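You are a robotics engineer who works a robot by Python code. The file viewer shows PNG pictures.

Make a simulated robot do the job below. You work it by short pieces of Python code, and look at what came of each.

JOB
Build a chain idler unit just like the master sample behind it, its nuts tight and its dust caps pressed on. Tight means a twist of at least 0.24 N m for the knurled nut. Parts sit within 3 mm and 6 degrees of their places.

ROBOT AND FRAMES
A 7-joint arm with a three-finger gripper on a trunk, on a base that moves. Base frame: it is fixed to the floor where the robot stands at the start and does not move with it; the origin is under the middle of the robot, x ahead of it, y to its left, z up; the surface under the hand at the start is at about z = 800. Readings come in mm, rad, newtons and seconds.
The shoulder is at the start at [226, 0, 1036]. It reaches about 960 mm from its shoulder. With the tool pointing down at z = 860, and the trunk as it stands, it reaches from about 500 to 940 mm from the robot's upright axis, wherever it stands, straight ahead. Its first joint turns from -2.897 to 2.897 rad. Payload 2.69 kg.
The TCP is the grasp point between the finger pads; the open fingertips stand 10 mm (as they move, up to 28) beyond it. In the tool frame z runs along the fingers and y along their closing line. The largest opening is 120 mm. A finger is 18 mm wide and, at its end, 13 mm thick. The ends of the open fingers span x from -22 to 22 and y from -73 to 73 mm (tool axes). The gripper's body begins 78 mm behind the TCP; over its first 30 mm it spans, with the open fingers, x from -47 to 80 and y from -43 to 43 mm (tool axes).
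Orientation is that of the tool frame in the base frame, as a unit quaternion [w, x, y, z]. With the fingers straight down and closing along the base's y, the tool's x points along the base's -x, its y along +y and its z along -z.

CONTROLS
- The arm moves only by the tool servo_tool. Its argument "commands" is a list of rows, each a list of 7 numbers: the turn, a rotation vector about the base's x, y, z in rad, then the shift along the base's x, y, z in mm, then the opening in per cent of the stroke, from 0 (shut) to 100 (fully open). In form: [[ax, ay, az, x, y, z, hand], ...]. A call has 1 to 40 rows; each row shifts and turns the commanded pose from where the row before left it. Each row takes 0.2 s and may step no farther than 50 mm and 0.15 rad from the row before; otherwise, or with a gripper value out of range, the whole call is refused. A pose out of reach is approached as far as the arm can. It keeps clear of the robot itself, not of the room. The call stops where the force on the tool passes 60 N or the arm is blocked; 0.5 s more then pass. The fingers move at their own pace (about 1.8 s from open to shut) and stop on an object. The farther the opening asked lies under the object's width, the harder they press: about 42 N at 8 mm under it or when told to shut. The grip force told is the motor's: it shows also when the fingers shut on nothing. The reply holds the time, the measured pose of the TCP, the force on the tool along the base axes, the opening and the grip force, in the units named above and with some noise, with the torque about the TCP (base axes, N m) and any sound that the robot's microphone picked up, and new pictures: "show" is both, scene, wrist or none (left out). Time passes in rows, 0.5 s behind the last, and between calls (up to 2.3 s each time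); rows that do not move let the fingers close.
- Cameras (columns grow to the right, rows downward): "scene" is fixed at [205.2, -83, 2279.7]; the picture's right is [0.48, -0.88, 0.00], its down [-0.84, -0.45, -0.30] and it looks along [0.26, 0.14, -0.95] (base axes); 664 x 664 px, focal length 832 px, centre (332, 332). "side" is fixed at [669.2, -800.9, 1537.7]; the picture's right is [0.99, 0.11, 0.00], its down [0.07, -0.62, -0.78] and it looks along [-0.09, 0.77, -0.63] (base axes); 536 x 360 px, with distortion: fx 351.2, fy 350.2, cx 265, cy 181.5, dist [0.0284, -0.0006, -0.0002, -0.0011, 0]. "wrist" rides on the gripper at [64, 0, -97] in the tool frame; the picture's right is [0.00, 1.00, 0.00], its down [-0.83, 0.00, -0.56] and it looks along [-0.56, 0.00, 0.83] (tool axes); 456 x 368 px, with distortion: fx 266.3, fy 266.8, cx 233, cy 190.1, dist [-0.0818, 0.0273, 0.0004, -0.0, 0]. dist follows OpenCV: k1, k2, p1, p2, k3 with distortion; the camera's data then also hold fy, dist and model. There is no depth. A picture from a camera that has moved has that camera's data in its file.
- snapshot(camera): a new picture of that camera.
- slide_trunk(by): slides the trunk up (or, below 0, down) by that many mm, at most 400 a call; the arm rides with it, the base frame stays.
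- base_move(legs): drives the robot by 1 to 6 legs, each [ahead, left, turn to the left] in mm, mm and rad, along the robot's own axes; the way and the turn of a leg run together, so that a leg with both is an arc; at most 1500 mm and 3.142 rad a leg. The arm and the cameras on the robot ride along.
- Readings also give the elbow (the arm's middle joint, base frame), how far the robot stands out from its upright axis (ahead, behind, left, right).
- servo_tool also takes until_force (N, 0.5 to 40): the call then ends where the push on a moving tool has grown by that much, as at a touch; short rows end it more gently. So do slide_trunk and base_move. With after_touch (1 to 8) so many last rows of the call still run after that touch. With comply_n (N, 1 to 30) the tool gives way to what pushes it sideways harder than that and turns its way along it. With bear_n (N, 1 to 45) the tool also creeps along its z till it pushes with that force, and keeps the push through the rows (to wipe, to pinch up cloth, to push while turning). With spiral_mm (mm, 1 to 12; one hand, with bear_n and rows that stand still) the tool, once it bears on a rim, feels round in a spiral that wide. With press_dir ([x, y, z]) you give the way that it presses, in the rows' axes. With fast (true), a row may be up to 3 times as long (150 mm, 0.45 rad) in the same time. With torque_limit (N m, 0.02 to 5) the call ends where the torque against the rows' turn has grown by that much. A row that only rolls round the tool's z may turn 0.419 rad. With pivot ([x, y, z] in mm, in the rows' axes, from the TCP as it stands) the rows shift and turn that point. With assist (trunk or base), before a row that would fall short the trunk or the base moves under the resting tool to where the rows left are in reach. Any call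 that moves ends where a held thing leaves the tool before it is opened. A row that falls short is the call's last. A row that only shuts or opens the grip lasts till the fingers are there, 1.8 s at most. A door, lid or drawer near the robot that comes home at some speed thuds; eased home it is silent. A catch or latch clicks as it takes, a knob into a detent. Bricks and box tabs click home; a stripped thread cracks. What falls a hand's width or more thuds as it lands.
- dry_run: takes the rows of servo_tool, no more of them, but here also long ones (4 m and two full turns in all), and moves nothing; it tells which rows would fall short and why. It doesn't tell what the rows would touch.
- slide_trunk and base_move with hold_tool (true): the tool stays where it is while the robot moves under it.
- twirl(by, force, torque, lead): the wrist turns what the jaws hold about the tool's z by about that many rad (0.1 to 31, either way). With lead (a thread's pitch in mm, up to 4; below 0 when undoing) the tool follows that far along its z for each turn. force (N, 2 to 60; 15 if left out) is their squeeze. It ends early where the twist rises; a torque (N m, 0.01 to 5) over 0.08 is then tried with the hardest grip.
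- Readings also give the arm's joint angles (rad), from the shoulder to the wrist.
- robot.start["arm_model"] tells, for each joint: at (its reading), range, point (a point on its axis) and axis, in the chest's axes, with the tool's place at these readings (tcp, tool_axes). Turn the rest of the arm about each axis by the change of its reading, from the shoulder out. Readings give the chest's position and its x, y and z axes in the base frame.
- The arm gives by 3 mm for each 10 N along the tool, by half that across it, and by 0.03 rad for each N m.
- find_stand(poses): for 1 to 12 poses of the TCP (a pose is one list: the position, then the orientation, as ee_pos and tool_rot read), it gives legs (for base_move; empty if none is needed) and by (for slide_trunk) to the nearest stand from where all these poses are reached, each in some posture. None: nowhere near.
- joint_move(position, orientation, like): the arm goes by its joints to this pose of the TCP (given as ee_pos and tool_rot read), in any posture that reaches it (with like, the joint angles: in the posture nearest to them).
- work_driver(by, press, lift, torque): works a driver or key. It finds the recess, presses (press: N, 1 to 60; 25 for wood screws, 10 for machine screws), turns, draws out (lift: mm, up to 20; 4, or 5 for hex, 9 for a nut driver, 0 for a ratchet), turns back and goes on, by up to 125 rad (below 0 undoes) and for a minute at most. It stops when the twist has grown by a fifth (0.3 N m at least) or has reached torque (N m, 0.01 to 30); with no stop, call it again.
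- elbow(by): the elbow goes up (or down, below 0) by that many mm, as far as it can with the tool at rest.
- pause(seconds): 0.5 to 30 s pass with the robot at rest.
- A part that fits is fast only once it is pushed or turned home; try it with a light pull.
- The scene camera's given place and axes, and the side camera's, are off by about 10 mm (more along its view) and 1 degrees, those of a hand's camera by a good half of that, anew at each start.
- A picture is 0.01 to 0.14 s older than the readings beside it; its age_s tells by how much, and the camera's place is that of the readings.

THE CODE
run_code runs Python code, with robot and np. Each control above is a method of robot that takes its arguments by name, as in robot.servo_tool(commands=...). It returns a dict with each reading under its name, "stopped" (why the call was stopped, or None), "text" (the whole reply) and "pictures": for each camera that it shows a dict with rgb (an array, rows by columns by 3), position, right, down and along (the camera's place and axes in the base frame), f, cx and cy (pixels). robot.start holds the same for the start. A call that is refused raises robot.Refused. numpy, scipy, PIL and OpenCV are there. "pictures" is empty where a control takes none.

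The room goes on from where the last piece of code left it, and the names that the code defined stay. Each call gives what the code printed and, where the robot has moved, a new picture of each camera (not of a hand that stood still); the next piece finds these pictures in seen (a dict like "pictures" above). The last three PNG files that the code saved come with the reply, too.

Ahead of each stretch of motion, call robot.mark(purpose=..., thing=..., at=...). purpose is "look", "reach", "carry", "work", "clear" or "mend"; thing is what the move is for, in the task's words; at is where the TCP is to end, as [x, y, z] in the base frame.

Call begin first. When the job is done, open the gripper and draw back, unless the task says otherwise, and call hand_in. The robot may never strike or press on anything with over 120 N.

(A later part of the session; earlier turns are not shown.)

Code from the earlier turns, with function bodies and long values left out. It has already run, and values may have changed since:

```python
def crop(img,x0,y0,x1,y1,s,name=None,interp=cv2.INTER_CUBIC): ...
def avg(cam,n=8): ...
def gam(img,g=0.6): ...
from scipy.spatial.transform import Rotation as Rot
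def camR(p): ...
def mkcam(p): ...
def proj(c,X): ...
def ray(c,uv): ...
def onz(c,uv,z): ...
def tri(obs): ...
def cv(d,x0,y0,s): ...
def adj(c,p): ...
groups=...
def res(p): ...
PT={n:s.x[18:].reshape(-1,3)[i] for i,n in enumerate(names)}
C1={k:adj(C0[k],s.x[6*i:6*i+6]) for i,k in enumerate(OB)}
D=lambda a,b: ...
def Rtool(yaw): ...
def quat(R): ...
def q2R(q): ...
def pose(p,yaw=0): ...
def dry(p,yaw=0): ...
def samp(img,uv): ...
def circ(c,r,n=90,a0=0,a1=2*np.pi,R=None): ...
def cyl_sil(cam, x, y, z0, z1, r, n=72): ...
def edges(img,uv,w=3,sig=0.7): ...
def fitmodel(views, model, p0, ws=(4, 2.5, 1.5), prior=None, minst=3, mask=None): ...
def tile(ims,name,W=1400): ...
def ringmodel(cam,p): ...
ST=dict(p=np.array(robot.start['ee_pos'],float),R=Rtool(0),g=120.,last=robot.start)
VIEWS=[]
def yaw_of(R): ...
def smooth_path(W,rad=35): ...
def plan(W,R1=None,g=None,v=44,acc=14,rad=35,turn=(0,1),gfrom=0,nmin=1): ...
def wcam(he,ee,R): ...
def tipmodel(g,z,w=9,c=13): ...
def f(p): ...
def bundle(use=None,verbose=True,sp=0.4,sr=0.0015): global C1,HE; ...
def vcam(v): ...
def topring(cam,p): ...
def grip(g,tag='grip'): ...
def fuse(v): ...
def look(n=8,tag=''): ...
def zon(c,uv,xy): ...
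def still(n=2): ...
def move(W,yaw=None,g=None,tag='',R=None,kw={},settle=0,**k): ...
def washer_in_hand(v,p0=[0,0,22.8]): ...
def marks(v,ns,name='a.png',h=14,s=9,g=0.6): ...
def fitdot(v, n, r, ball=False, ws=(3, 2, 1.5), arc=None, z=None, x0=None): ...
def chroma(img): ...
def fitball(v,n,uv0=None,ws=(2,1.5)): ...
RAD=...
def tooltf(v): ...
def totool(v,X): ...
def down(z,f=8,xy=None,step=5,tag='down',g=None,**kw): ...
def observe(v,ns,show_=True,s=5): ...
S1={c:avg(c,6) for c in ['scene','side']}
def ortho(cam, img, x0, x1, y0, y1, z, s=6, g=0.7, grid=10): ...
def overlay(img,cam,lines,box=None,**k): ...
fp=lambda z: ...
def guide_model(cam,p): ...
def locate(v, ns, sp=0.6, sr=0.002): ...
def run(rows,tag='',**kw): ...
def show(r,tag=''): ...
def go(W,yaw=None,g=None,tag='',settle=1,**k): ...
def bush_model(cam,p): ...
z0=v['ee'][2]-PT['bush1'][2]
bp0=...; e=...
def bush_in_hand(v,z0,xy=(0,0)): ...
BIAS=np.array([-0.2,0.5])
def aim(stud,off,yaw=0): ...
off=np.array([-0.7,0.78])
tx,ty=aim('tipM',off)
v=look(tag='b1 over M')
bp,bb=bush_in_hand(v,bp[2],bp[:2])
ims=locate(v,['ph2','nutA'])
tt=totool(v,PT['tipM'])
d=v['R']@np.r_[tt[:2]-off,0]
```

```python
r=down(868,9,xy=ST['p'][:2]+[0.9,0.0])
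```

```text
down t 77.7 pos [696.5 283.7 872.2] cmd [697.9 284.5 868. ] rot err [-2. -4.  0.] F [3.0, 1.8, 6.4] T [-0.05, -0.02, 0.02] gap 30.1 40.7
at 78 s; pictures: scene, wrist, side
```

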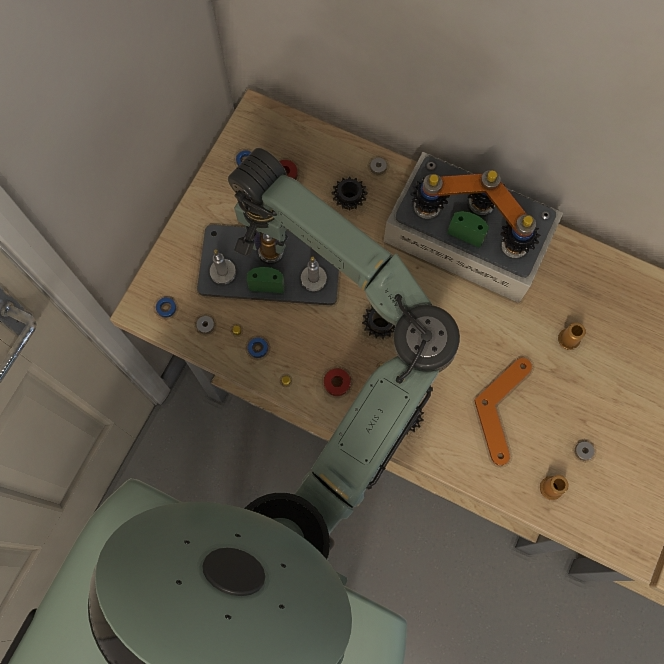

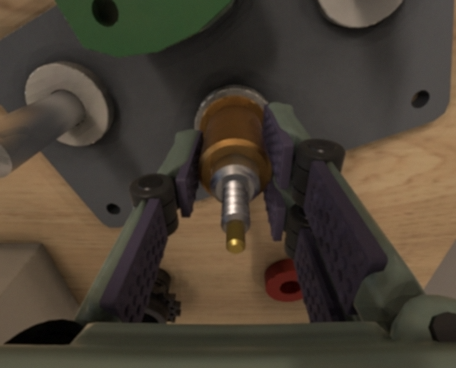

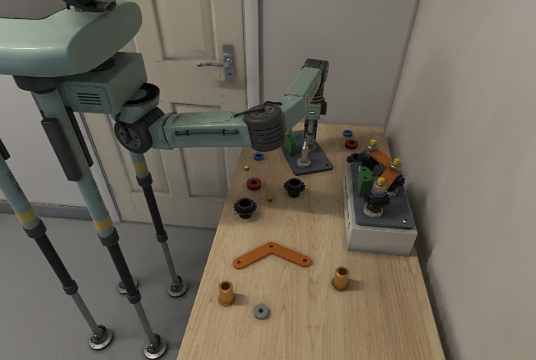

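```python
robot.mark(purpose='clear',thing='bush',at=[698,285,965])
r=run([[0,0,0,0,0,1.5,42/1.2]],'release')
v=look(tag='b1 released'); ims=locate(v,['tipM','ph1','ph2']); bp,bb=bush_in_hand(v,0,bp[:2]); print('stud in tool',totool(v,PT['tipM']),'pose',tooltf(v)[0])
ST['R']=Rot.from_rotvec([-0.002,-0.004,0.001]).as_matrix()@ST['R']
x,y=PT['bush2'][:2]; print(PT['bush2'])
robot.mark(purpose='reach',thing='bush',at=[x,y,853])
r=go([[*ST['p'][:2],975],[735,-130,965],[x,y,940],[x,y,853]],yaw=-0.45,g=44,tag='to bush2',rad=[22,50,40],turn=(0.22,0.8))
v=look(tag='bush2 at')
bp,bb=bush_in_hand(v,v['ee'][2]-851.4)
tile([overlay(v['img'],HE,bush_model(0,bp),box=(160,70,310,240),s=4)]+ims,'a.png')
```

```text
release t 78.5 pos [697.7 283.6 870.4] cmd [697.9 284.5 869.5] rot err [-2. -4.  0.] F [0.9, 0.3, -0.6] T [0.01, 0.01, -0.05] gap 41.8 0.1
tipM r 2.93 e 0.15 d [1.07 0.41] | ph1 r 5.35 e 0.05 d [0.89 0.62] | ph2 r 5.06 e 0.09 d [ 0.96 -0.5 ] | 
dq [1.23 0.61 1.74] [-0.46 -0.32 -0.59] res [-0.1  0.  -0.  -0.1  0.2 -0. ]
bush top [ 0.3   1.57 -0.18] tilt [-37.29   6.79] bottom [ 0.64  3.46 50.31] e 0.23
stud in tool [ -1.53   1.38 -43.98] pose [697.18 283.39 869.54]
[ 789.91 -283.82  851.43]
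to bush2 t 82.9 pos [ 792.7 -283.8  853.5] cmd [ 789.9 -283.8  853. ] rot err [3. 5. 0.] F [-0.6, -0.5, -0.2] T [-0.01, -0.01, 0.03] gap 44.4 0.1
bush top [ 1.73 -0.61  1.6 ] tilt [  2.55 -14.41] bottom [ 1.   -0.74 52.12] e 0.09
at 83 s; pictures: scene, wrist, side, a.png
```

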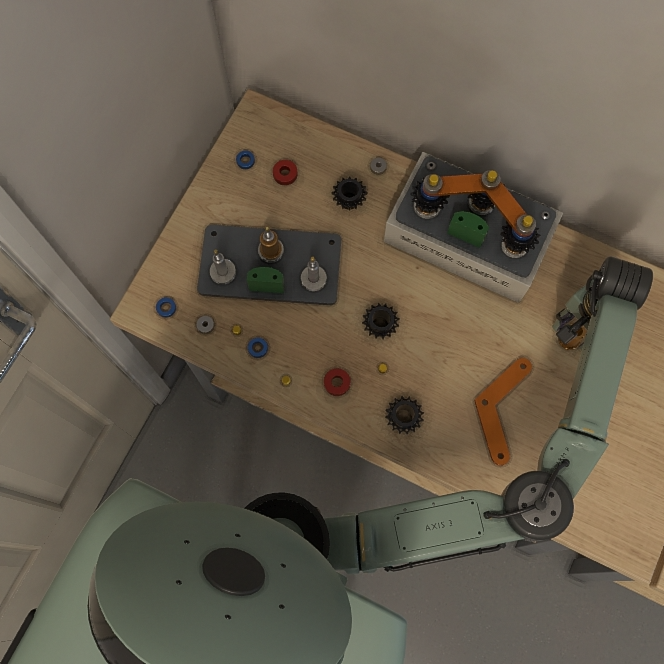

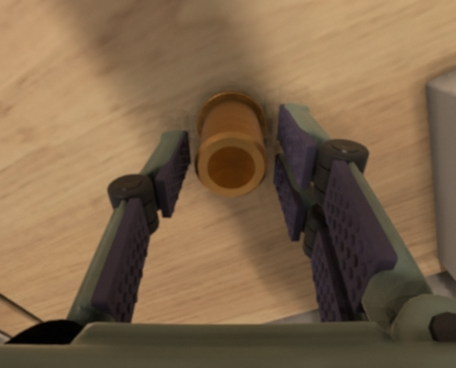

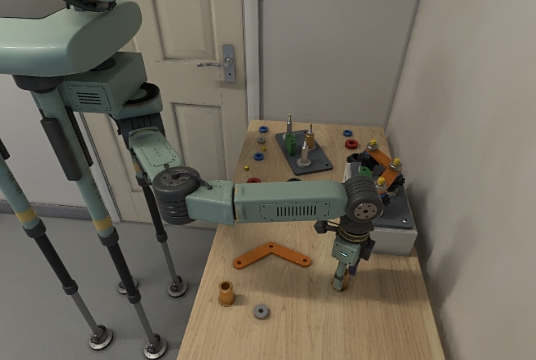

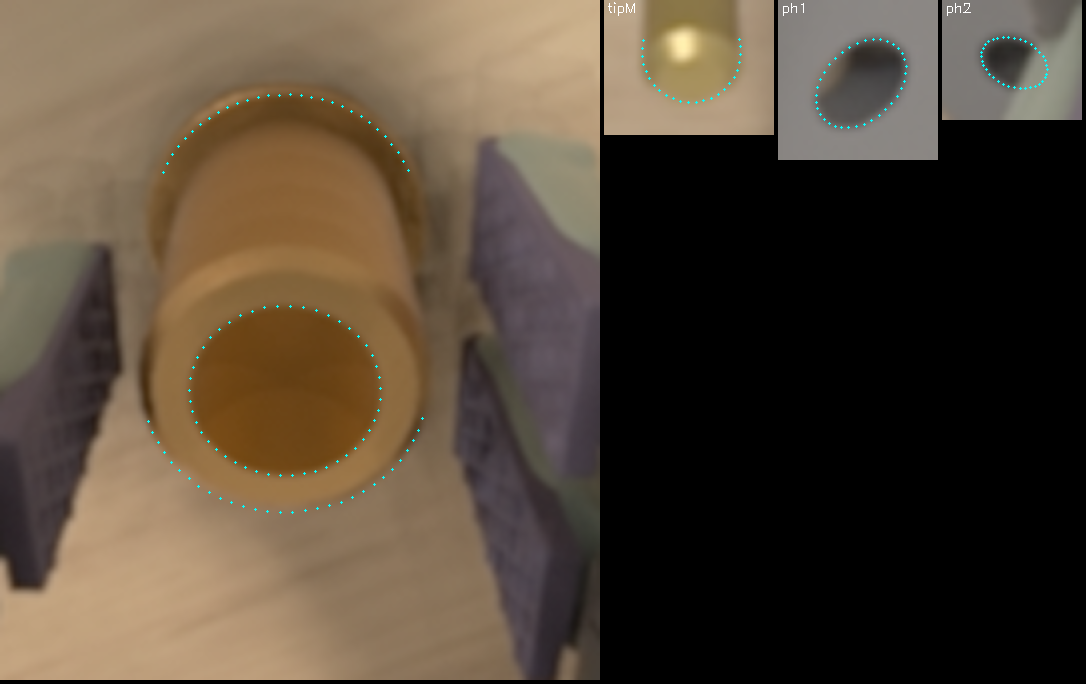

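```python
VIEWS[-2]['obs']={}
def centre_grip(v,p,g,want=(-0.4,0.6),gain=0.6,dz=0,tag='grip'):
    d=v['R']@np.array([p[0]-want[0],p[1]-want[1],0])*gain
    rows=[[0,0,0,d[0],d[1],dz,ST['g']/1.2]] if np.linalg.norm(d)>0.35 or abs(dz)>0.3 else []
    return run(rows+[[0,0,0,0,0,0,g/1.2]],tag)
r=centre_grip(v,bp,22)
v=look(tag='bush2 gripped'); bp,bb=bush_in_hand(v,v['ee'][2]-851.4)
assert 28<r['finger_gap']<32
off=bp[:2].copy(); tx,ty=aim('tipL',off)
robot.mark(purpose='carry',thing='bush',at=[tx,ty,872])
r=go([[*ST['p'][:2],915],[720,-80,990],[tx,ty,1005],[tx,ty,974]],yaw=0,tag='bush to L',rad=[30,50,20],settle=2,turn=(0.1,0.75))
v=look(tag='b2 over L')
bp,bb=bush_in_hand(v,bp[2],bp[:2])
tile([overlay(v['img'],vcam(v),[np.array([PT[n] for n in PT])],box=(0,0,456,368),s=2)],'a.png')
```

```text
grip t 84.2 pos [ 788.5 -283.6  854.4] cmd [ 788.4 -283.9  853. ] rot err [3. 3. 0.] F [-0.1, 0.4, -0.8] T [-0.01, -0.02, -0.01] gap 30.4 40.8
bush top [-1.07  0.97  2.26] tilt [  0.46 -11.04] bottom [-1.63  0.95 52.78] e 0.1
bush to L t 88.8 pos [622.4 345.1 974.8] cmd [619.3 344.7 974. ] rot err [ 4.  4. -0.] F [0.1, -0.3, -2.3] T [-0.01, -0.02, 0.02] gap 30.4 40.7
    ['mean force: [0.21, 0.46, -2.58]']
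bush top [-1.16  0.97  2.32] tilt [-1.47 -6.17] bottom [-1.47  1.04 52.85] e 0.1
at 89 s; pictures: scene, wrist, side, a.png
```

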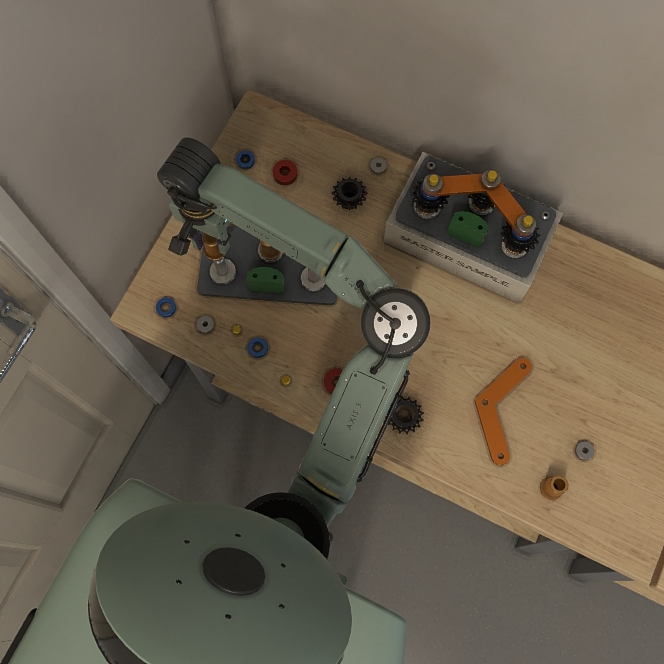

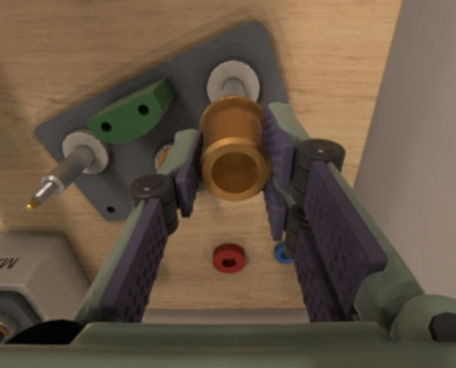

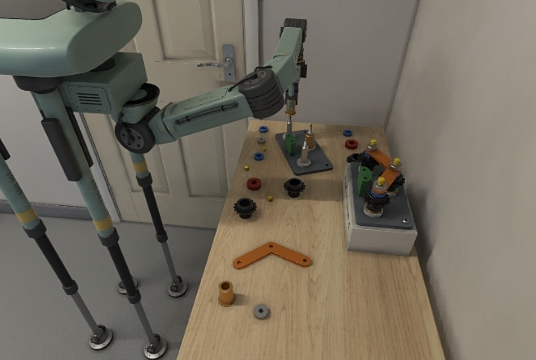

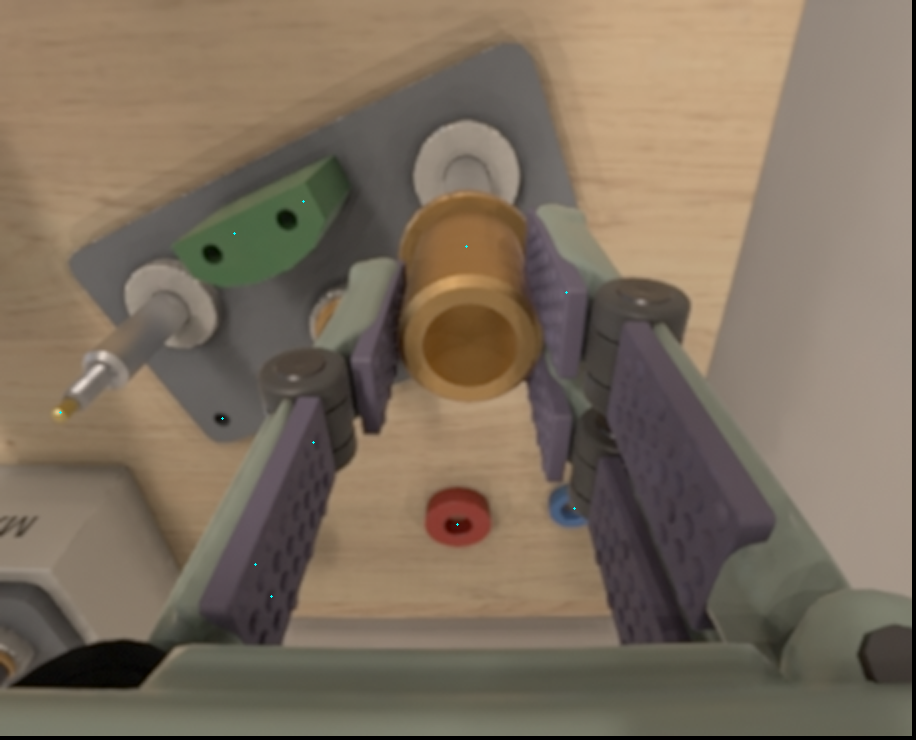

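```python
PT['G1']=PT['pin1']+[0,0,24]; PT['G2']=PT['pin2']+[0,0,24]; RAD.update(G1=4.35,G2=4.35); groups.append(['G1','G2'])
ims=observe(v,['tipR','ph2','red1','G1','G2']); bundle(verbose=False); print(PT['G1'],PT['G2'],totool(v,PT['tipL']),tooltf(v)[0])
r=down(941,8,xy=ST['p'][:2]+[-0.6,-0.2],step=8)
v=look(tag='b2 thread L'); ims+=locate(v,['tipR','ph2','red1','G1','G2']); print(totool(v,PT['tipL']),tooltf(v)[0],off)
tile(ims,'a.png')
```

```text
tipR r 3.27 e 0.06 d [-0.07  0.06] | ph2 r 4.74 e 0.01 d [ 1.09 -0.31] | red1 r 9.76 e 0.11 d [1.59 0.44] | G1 r 4.13 e 0.02 d [ 0.79 -0.49] | G2 r 4.12 e 0.05 d [ 0.85 -0.66] | 
[625.64 274.31 864.7 ] [639.08 240.58 864.7 ] [ 0.88  0.32 60.55] [621.89 344.69 974.13]
down t 90.5 pos [618.1 344.3 943. ] cmd [618.7 344.5 941. ] rot err [ 2.  4. -0.] F [0.3, 0.3, -2.2] T [-0.01, 0.01, 0.01] gap 30.4 40.4
tipR r 2.99 e 0.08 d [-1.48  1.13] | ph2 r 4.79 e 0.01 d [-0.34 -0.17] | red1 r 9.76 e 0.1 d [-0.61 -0.  ] | G1 r 4.23 e 0.08 d [-0.65 -0.2 ] | G2 r 4.16 e 0.08 d [-0.72 -0.35] | 
dq [-0.66  0.61 -0.44] [0.49 0.41 0.57] res [-0.6  0.5  0.1 -0.3 -0.2 -0.2  0.1  0.   0.5  0. ]
[-2.03  0.61 29.24] [618.8  344.56 942.85] [-1.07  0.97]
at 91 s; pictures: scene, wrist, side, a.png
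```

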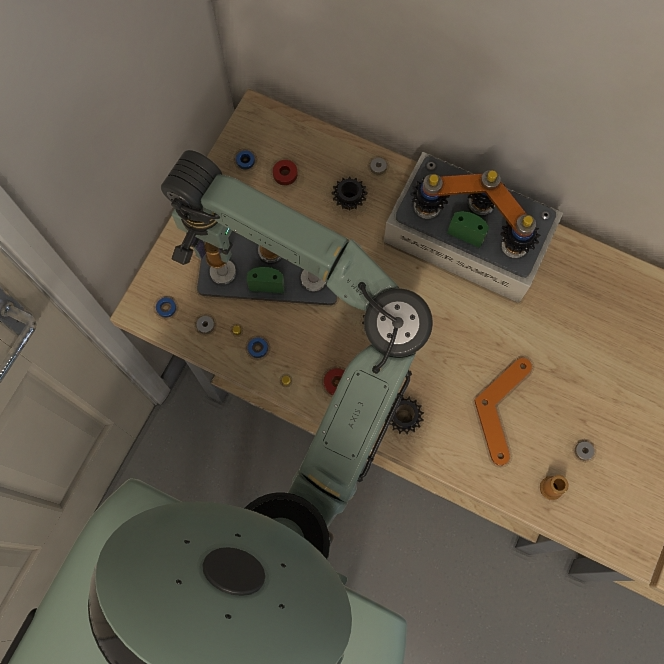

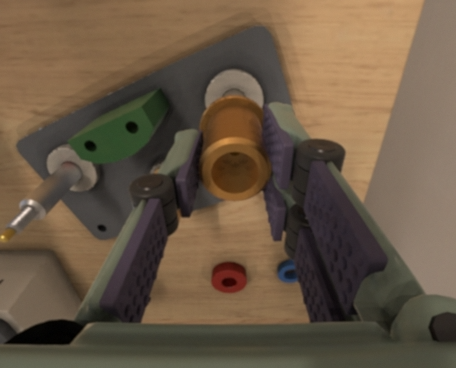

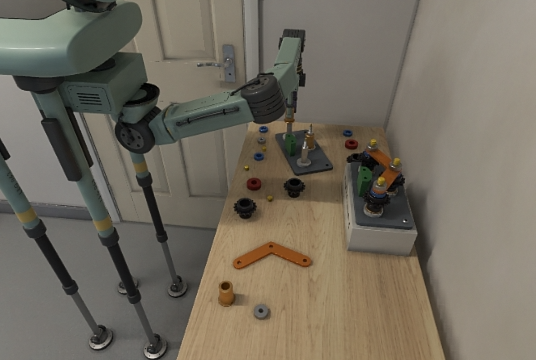

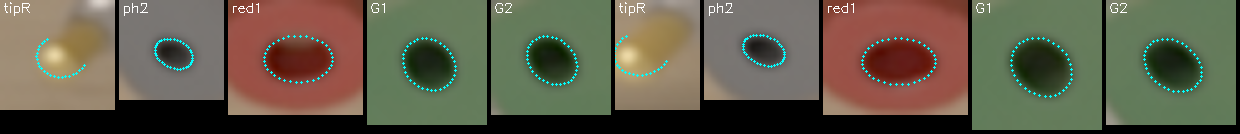

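```python
r=down(870.8,9,xy=ST['p'][:2]+[0.9,-0.2])
```

```text
down t 94.4 pos [620.  345.  875.4] cmd [619.6 344.3 875.4] rot err [ 4.  4. -0.] F [0.4, -0.2, 1.7] T [0.01, -0.03, -0.04] gap 30.2 40.7
    ["stopped in row 15: the force on the tool changed by as much as was asked; the commanded pose now lies on the row's line, as far along as the tool got"]
at 94 s; pictures: scene, wrist, side
```

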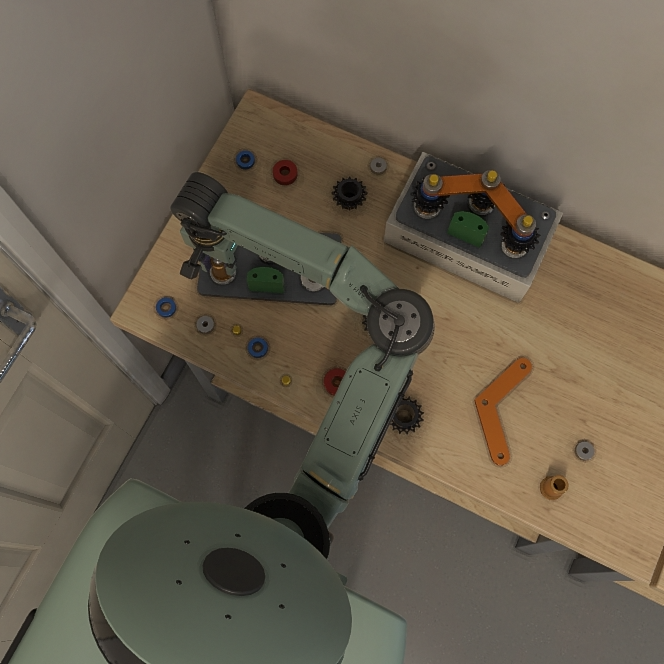

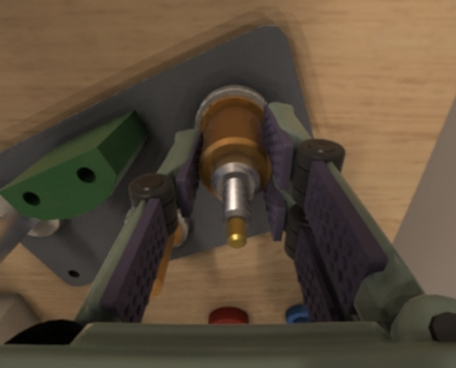

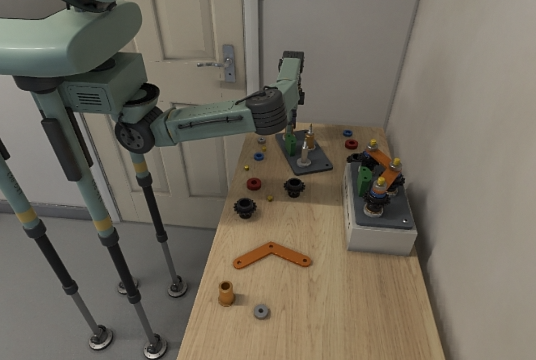

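```python
robot.mark(purpose='clear',thing='bush',at=[620,345,965])
r=grip(44,'release')
x,y=PT['bush3'][:2]; print(PT['bush3'])
robot.mark(purpose='reach',thing='bush',at=[x,y,853])
r=go([[*ST['p'][:2],975],[580,-120,965],[x,y,940],[x,y,853]],yaw=-0.6,g=44,tag='to bush3',rad=[22,50,40],turn=(0.2,0.8),settle=2)
v=look(tag='bush3 at')
bp,bb=bush_in_hand(v,v['ee'][2]-851.4)
tile([overlay(v['img'],HE,bush_model(0,bp),box=(160,70,310,240),s=4)],'a.png')
```

```text
release t 95.0 pos [619.2 344.1 874.4] cmd [619.6 344.3 875.4] rot err [ 4.  4. -0.] F [-0.6, 0.3, -0.2] T [0.02, -0.04, 0.01] gap 45.0 0.0
    ['mean force: [0.55, 0.17, 0.16]']
[ 523.42 -356.37  851.4 ]
to bush3 t 100.1 pos [ 522.8 -358.   851.7] cmd [ 523.4 -356.4  853. ] rot err [3. 3. 1.] F [0.3, -0.2, 0.2] T [-0.01, 0.03, -0.03] gap 44.2 0.2
    ['mean force: [0.3, -0.02, 0.01]']
bush top [0.17 1.79 0.29] tilt [ -0.61 -14.47] bottom [-0.56  1.82 50.81] e 0.1
at 100 s; pictures: scene, wrist, side, a.png
```

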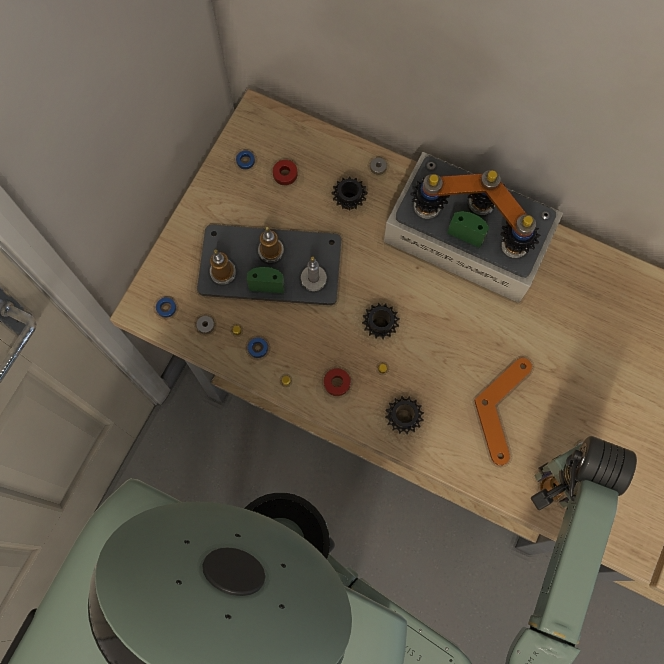

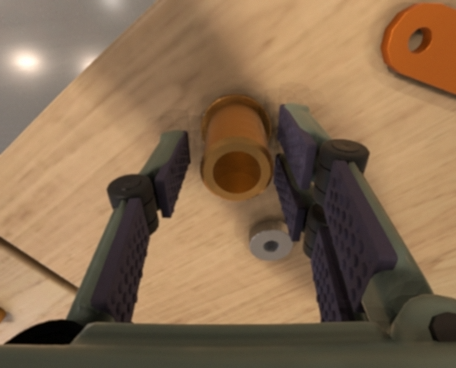

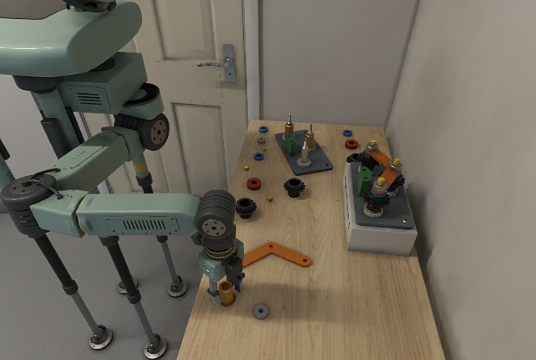

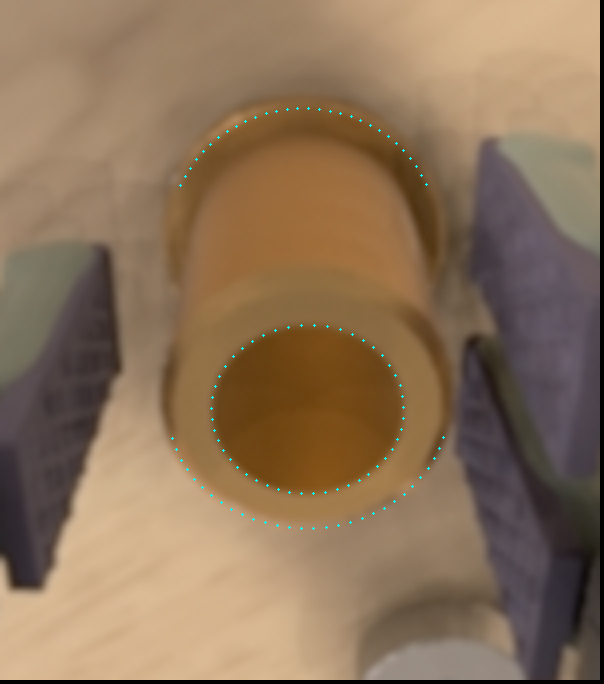

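```python
ims=observe(v,['bush3','nutC','br1'])
r=grip(22)
v=look(tag='bush3 gripped'); bp,bb=bush_in_hand(v,v['ee'][2]-851.4); zpick=v['ee'][2]
assert 28<r['finger_gap']<32
BIAS=np.array([0.1,0.25])
off=bp[:2].copy(); tx,ty=aim('tipR',off)
robot.mark(purpose='carry',thing='bush',at=[tx,ty,872])
r=go([[*ST['p'][:2],915],[600,-100,985],[tx,ty,1003],[tx,ty,973]],yaw=0,tag='bush to R',rad=[30,50,20],settle=1,turn=(0.1,0.75))
v=look(tag='b3 over R')
bp,bb=bush_in_hand(v,bp[2],bp[:2])
ims+=locate(v,['G1','G2','sprB','sprC']); tt=totool(v,PT['tipR']); print(tt,tooltf(v)[0],zpick)
tile([overlay(v['img'],vcam(v),[np.array([PT[n] for n in PT])],box=(0,0,456,368),s=2)]+ims,'a.png')
```

```text
bush3 r 10.24 e 0.01 d [0.85 0.59] | nutC r 5.43 e 0.09 d [1.52 0.3 ] | br1 r 5.7 e 0.17 d [1.12 0.77] | 
grip t 101.3 pos [ 522.9 -357.8  852. ] cmd [ 523.4 -356.4  853. ] rot err [5. 3. 1.] F [-0.1, 0.8, -0.6] T [0.0, -0.03, 0.02] gap 29.6 41.3
    ['mean force: [0.13, 0.48, 0.27]']
bush top [0.2  0.06 0.56] tilt [ -1.91 -15.11] bottom [-0.56  0.16 51.08] e 0.07
bush to R t 105.3 pos [683.7 186.1 972.1] cmd [683.8 187.5 973. ] rot err [0. 6. 2.] F [-0.1, -0.4, -2.4] T [0.0, 0.01, -0.02] gap 29.6 41.7
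bush top [0.04 0.07 0.77] tilt [ 1.69 -8.98] bottom [-0.41 -0.02 51.29] e 0.09
G1 r 4.29 e 0.09 d [-1.29  0.69] | G2 r 4.3 e 0.09 d [-1.3   0.76] | sprB r 16.17 e 0.11 d [-0.09 -0.7 ] | sprC r 15.74 e 0.11 d [-0.5  -0.43] | 
dq [ 0.18 -1.08 -1.14] [ 1.01 -0.33 -0.93] res [-0.1  0.1 -0.4  0.3  0.1 -1.   0.8  0.1]
[ 0.37  1.9  57.26] [684.12 185.38 970.83] 851.542648473629
at 105 s; pictures: scene, wrist, side, a.png
```

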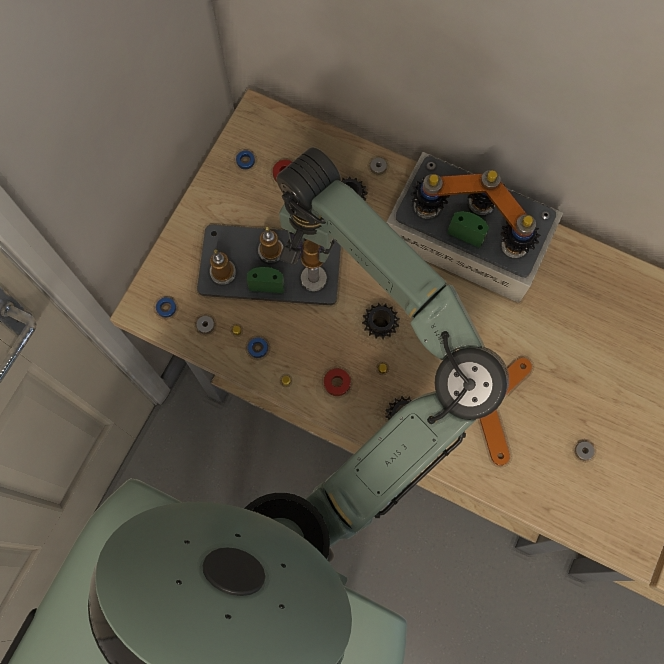

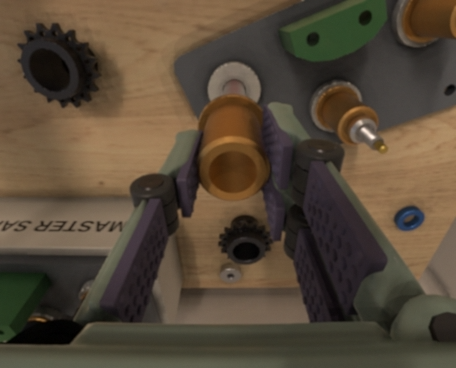

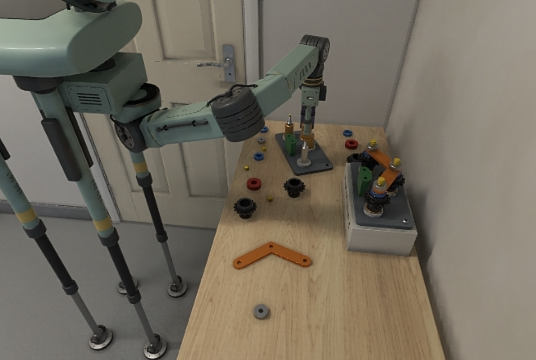

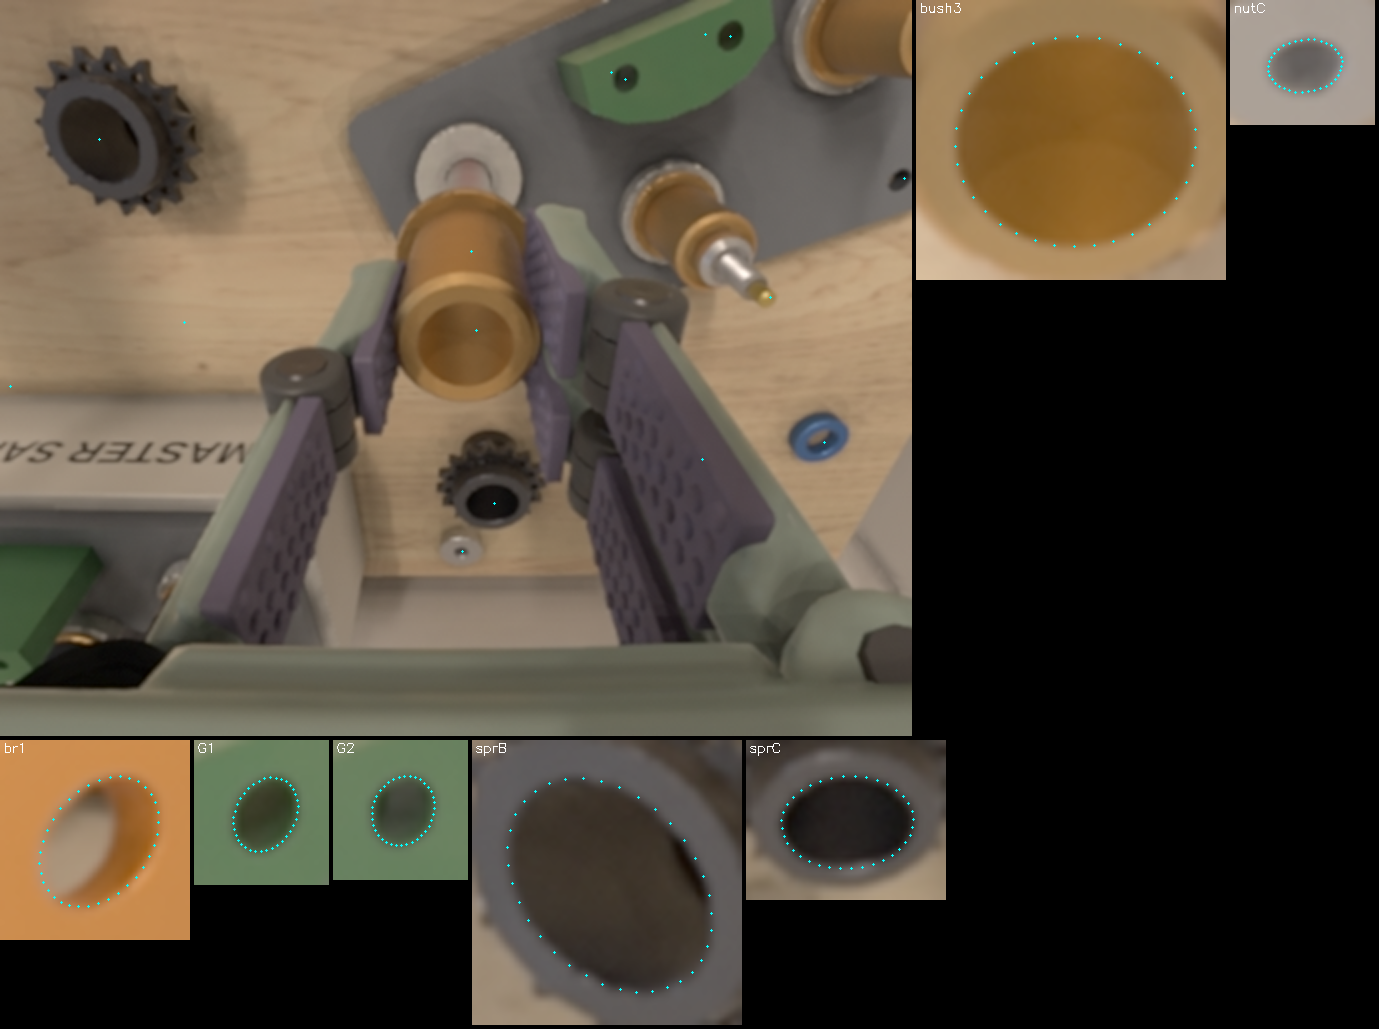

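```python
ims=observe(v,['tipM','blue1','nutA']); bundle(verbose=False); tt=totool(v,PT['tipR']); print(tt,tooltf(v)[0],PT['G1'],PT['G2'],PT['tipR'],PT['tipM'],PT['tipL'])
r=down(870,9,xy=ST['p'][:2]+[0,0.2])
```

```text
tipM r 2.84 e 0.1 d [ 0.01 -1.72] | blue1 r 9.86 e 0.14 d [-0.43 -2.29] | nutA r 4.51 e 0.12 d [-0.4  -0.92] | 
[-0.46  1.06 58.54] [683.36 186.09 971.95] [624.85 274.77 866.73] [638.13 241.33 866.76] [683.51 187.27 913.41] [698.67 284.77 913.38] [620.68 345.15 913.43]
down t 109.8 pos [683.7 186.6 872.9] cmd [683.8 187.7 870. ] rot err [ 0.  6. -0.] F [4.1, -1.1, 4.2] T [0.01, 0.0, 0.02] gap 29.6 41.0
at 110 s; pictures: scene, wrist, side
```

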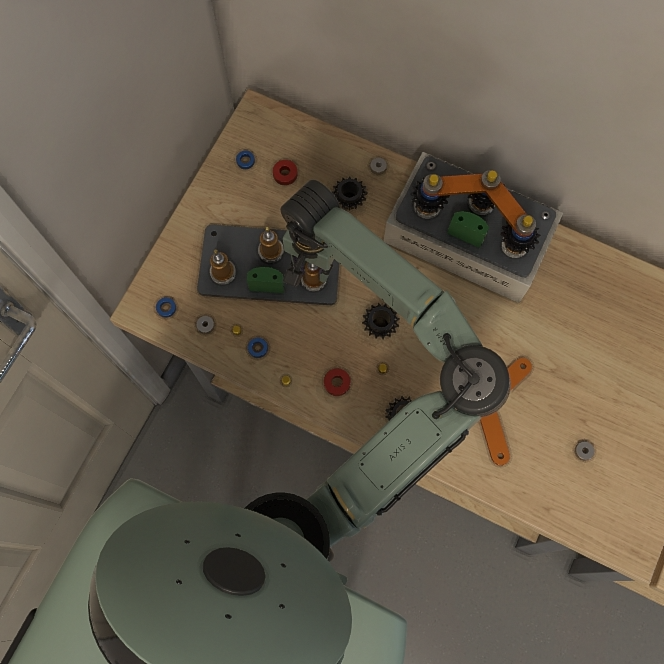

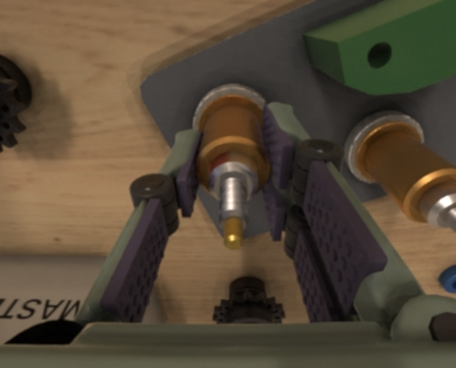

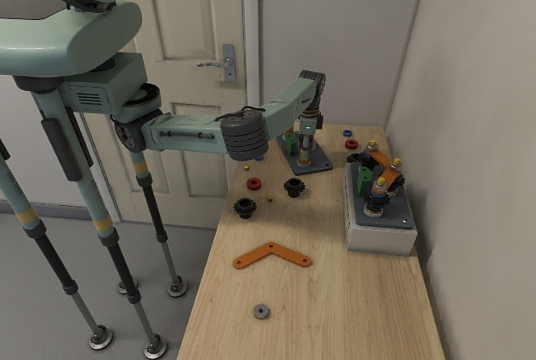

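```python
def spr_lines(x,y,zb,zt=35,rt=32,rh=22,rl=20.5):
    return [circ([x,y,zb+47.3],rh,48),circ([x,y,zb+zt],rt,48),circ([x,y,zb],rl,48)]
ims=[]
for tag,n in [('w1 carry','sprB'),('wash2 high','sprB'),('guide over pins','sprC'),('after w1','sprC'),('guide over pins','sprB')]:
    u=[w for w in VIEWS if w['tag']==tag][0]
    ims.append(overlay(u['img'],vcam(u),spr_lines(*PT[n][:2],800.3),s=5,pad=4,g=0.45))
ims.append(overlay(S1['side']['f32'],C1['side'],spr_lines(*PT['sprA'][:2],800.3),s=14,pad=3,g=0.45))
tile(ims,'a.png')
print(PT['sprA'],PT['sprB'],PT['sprC'],PT['mcL'],PT['mg1'])
zb=PT['mg1'][2]-54+8+4
ims=[overlay(S1['side']['f32'],C1['side'],sum([spr_lines(*PT[n][:2],zb) for n in ['mcL','mcM','mcR']],[]),s=13,pad=6,g=0.45),overlay(S1['scene']['f32'],C1['scene'],sum([spr_lines(*PT[n][:2],zb)[1:2] for n in ['mcL','mcM','mcR']],[]),s=6,pad=6,g=0.45)]
tile(ims,'b.png',W=1700)
```

```text
[520.11 -71.92 846.46] [658.21  39.01 846.46] [862.59 201.19 846.42] [ 869.09   50.04 1007.93] [846.43 -16.63 957.13]
at 110 s; pictures: a.png, b.png
```

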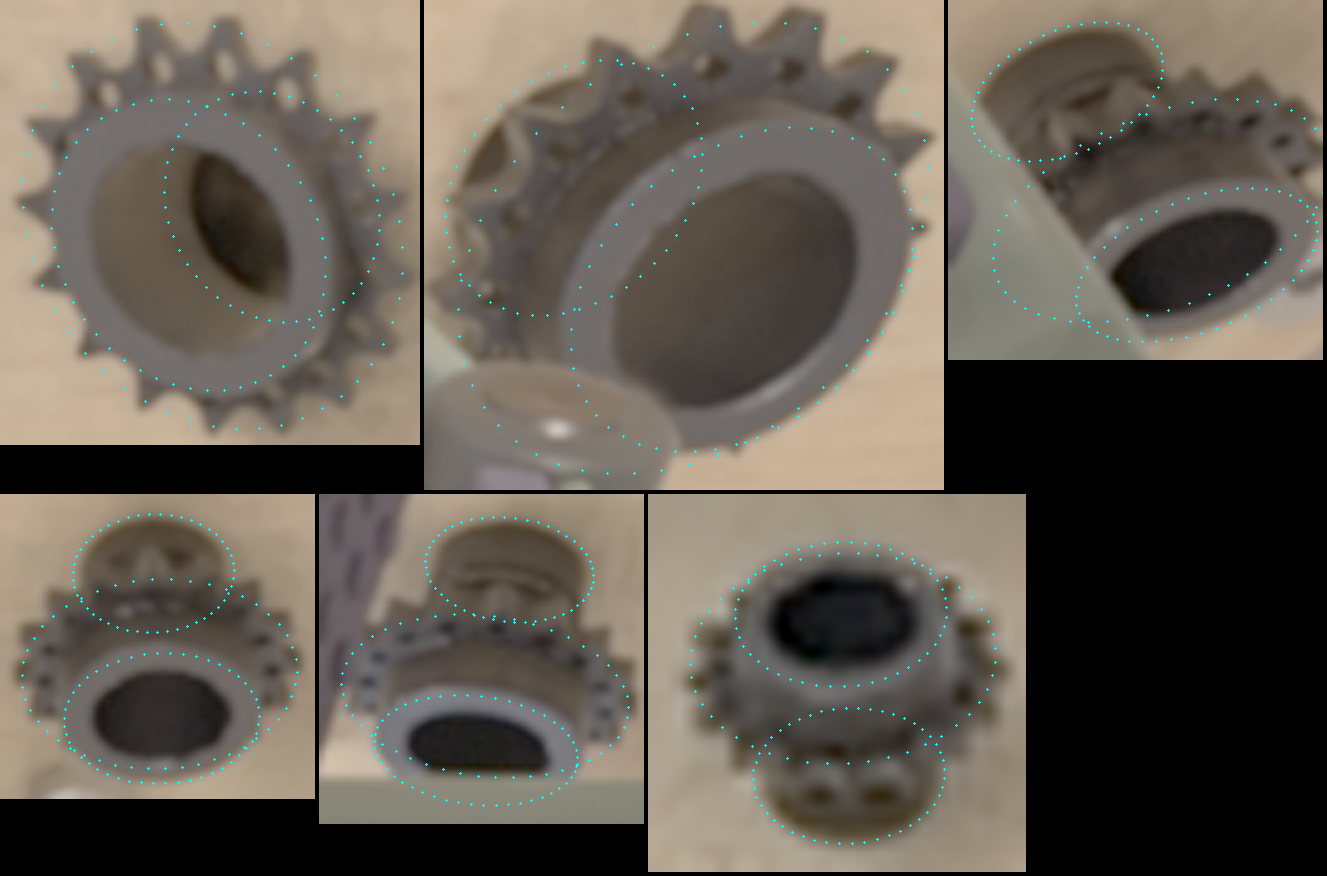

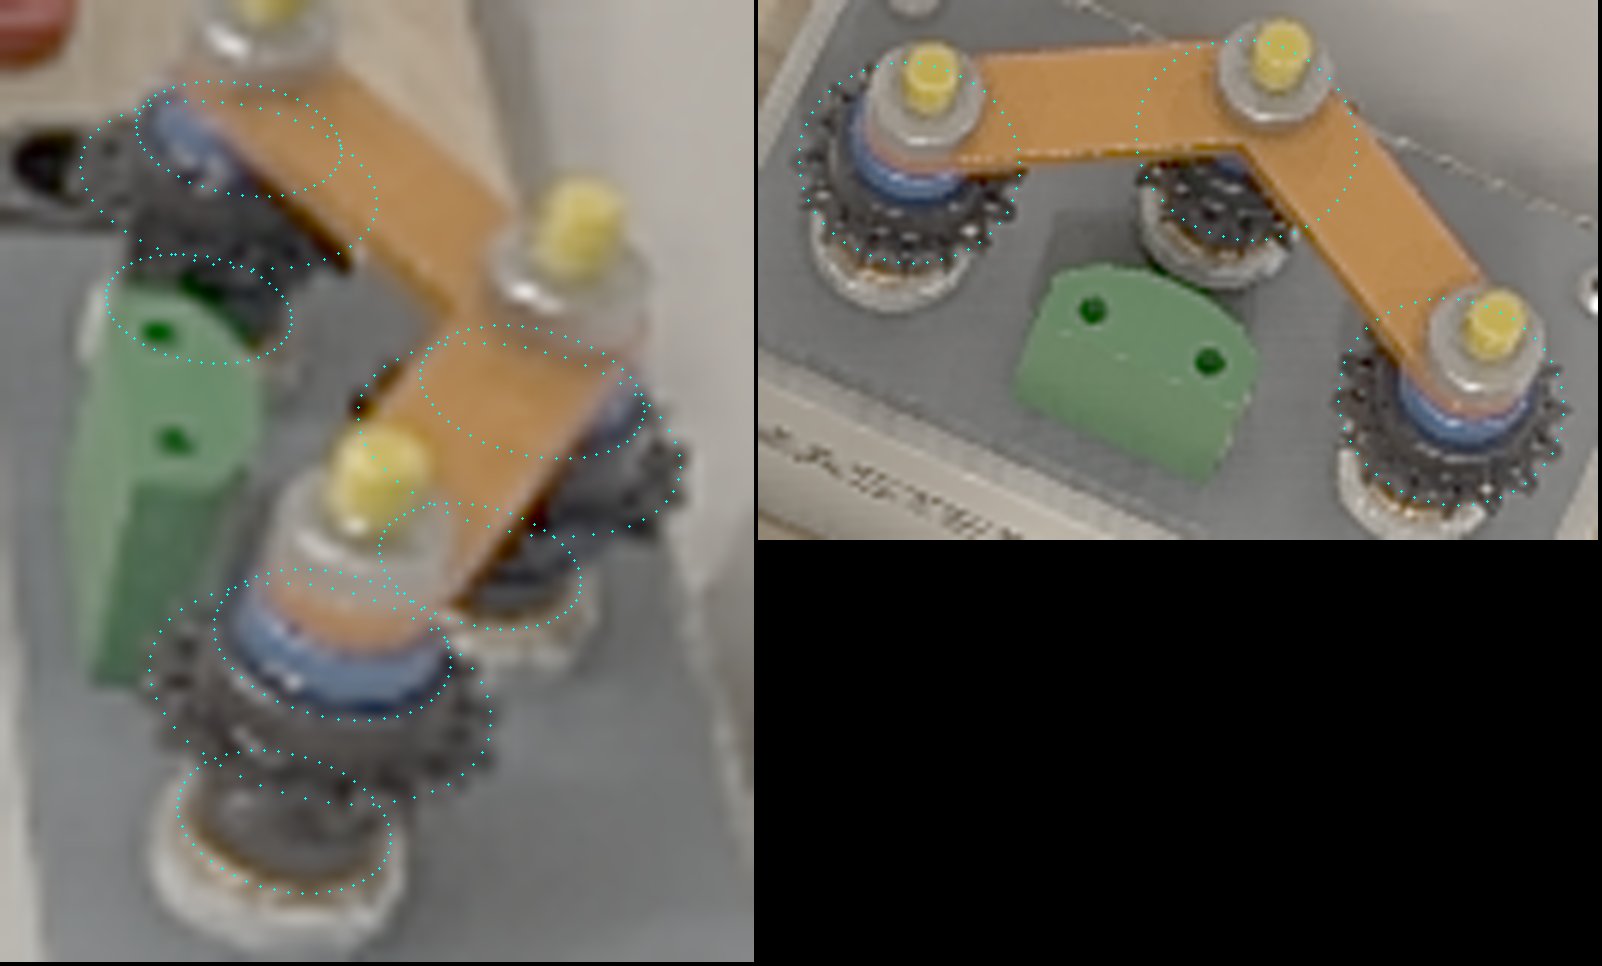

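```python
robot.mark(purpose='clear',thing='bush',at=[684,187,965])
r=run([[0,0,0,0,0,1.5,56/1.2]],'release')
x,y=PT['sprB'][:2]
robot.mark(purpose='reach',thing='sprocket',at=[x,y,863])
r=go([[*ST['p'][:2],972],[x,y,965],[x,y,863.5]],yaw=0,g=56,tag='to sprB',rad=[22,40],settle=2)
v=look(tag='sprB at')
def spr_model(cam,p): 
    R=Rot.from_rotvec([p[5],p[6],0]).as_matrix()
    return [circ(p[:3],p[3],60,R=R),circ(p[:3],p[4],30,np.pi*0.62,np.pi*1.38,R=R)]
def spr_in_hand(v,z0,xy=(0,0),tilt=0.001):
    p,e,E=fitmodel([(HE,v['img'])],lambda c,p:spr_model(c,p)[:1],[xy[0],xy[1],z0,16.2,22,0,0],prior=[3,3,.4,.2,.3,.001,.001],ws=(4,2.5,1.5),minst=1.5)
    p,e,E=fitmodel([(HE,v['img'])],spr_model,p,prior=[3,3,.4,.2,.5,tilt,tilt],ws=(1.5,1.5),minst=1.5)
    print('spr',p[:5],p[5:]*1000,round(e,2)); return p
sp=spr_in_hand(v,v['ee'][2]-846.4)
tile([overlay(v['img'],HE,spr_model(0,sp),box=(130,50,340,250),s=5,g=0.5)],'a.png')
```

```text
release t 110.7 pos [682.6 188.2 871.2] cmd [683.8 187.7 871.5] rot err [-0.  4. -0.] F [0.6, 0.4, -0.3] T [0.01, 0.02, 0.01] gap 56.0 0.1
to sprB t 113.5 pos [657.7  38.5 865.3] cmd [658.2  39.  863.5] rot err [ 0.  4. -0.] F [-0.2, -0.1, 0.6] T [-0.01, 0.0, -0.01] gap 56.0 0.0
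    ['mean force: [0.24, -0.13, -0.26]']
spr [-0.09  0.28 17.98 16.13 23.04] [0.17 0.35] 0.18
at 114 s; pictures: scene, wrist, side, a.png
```

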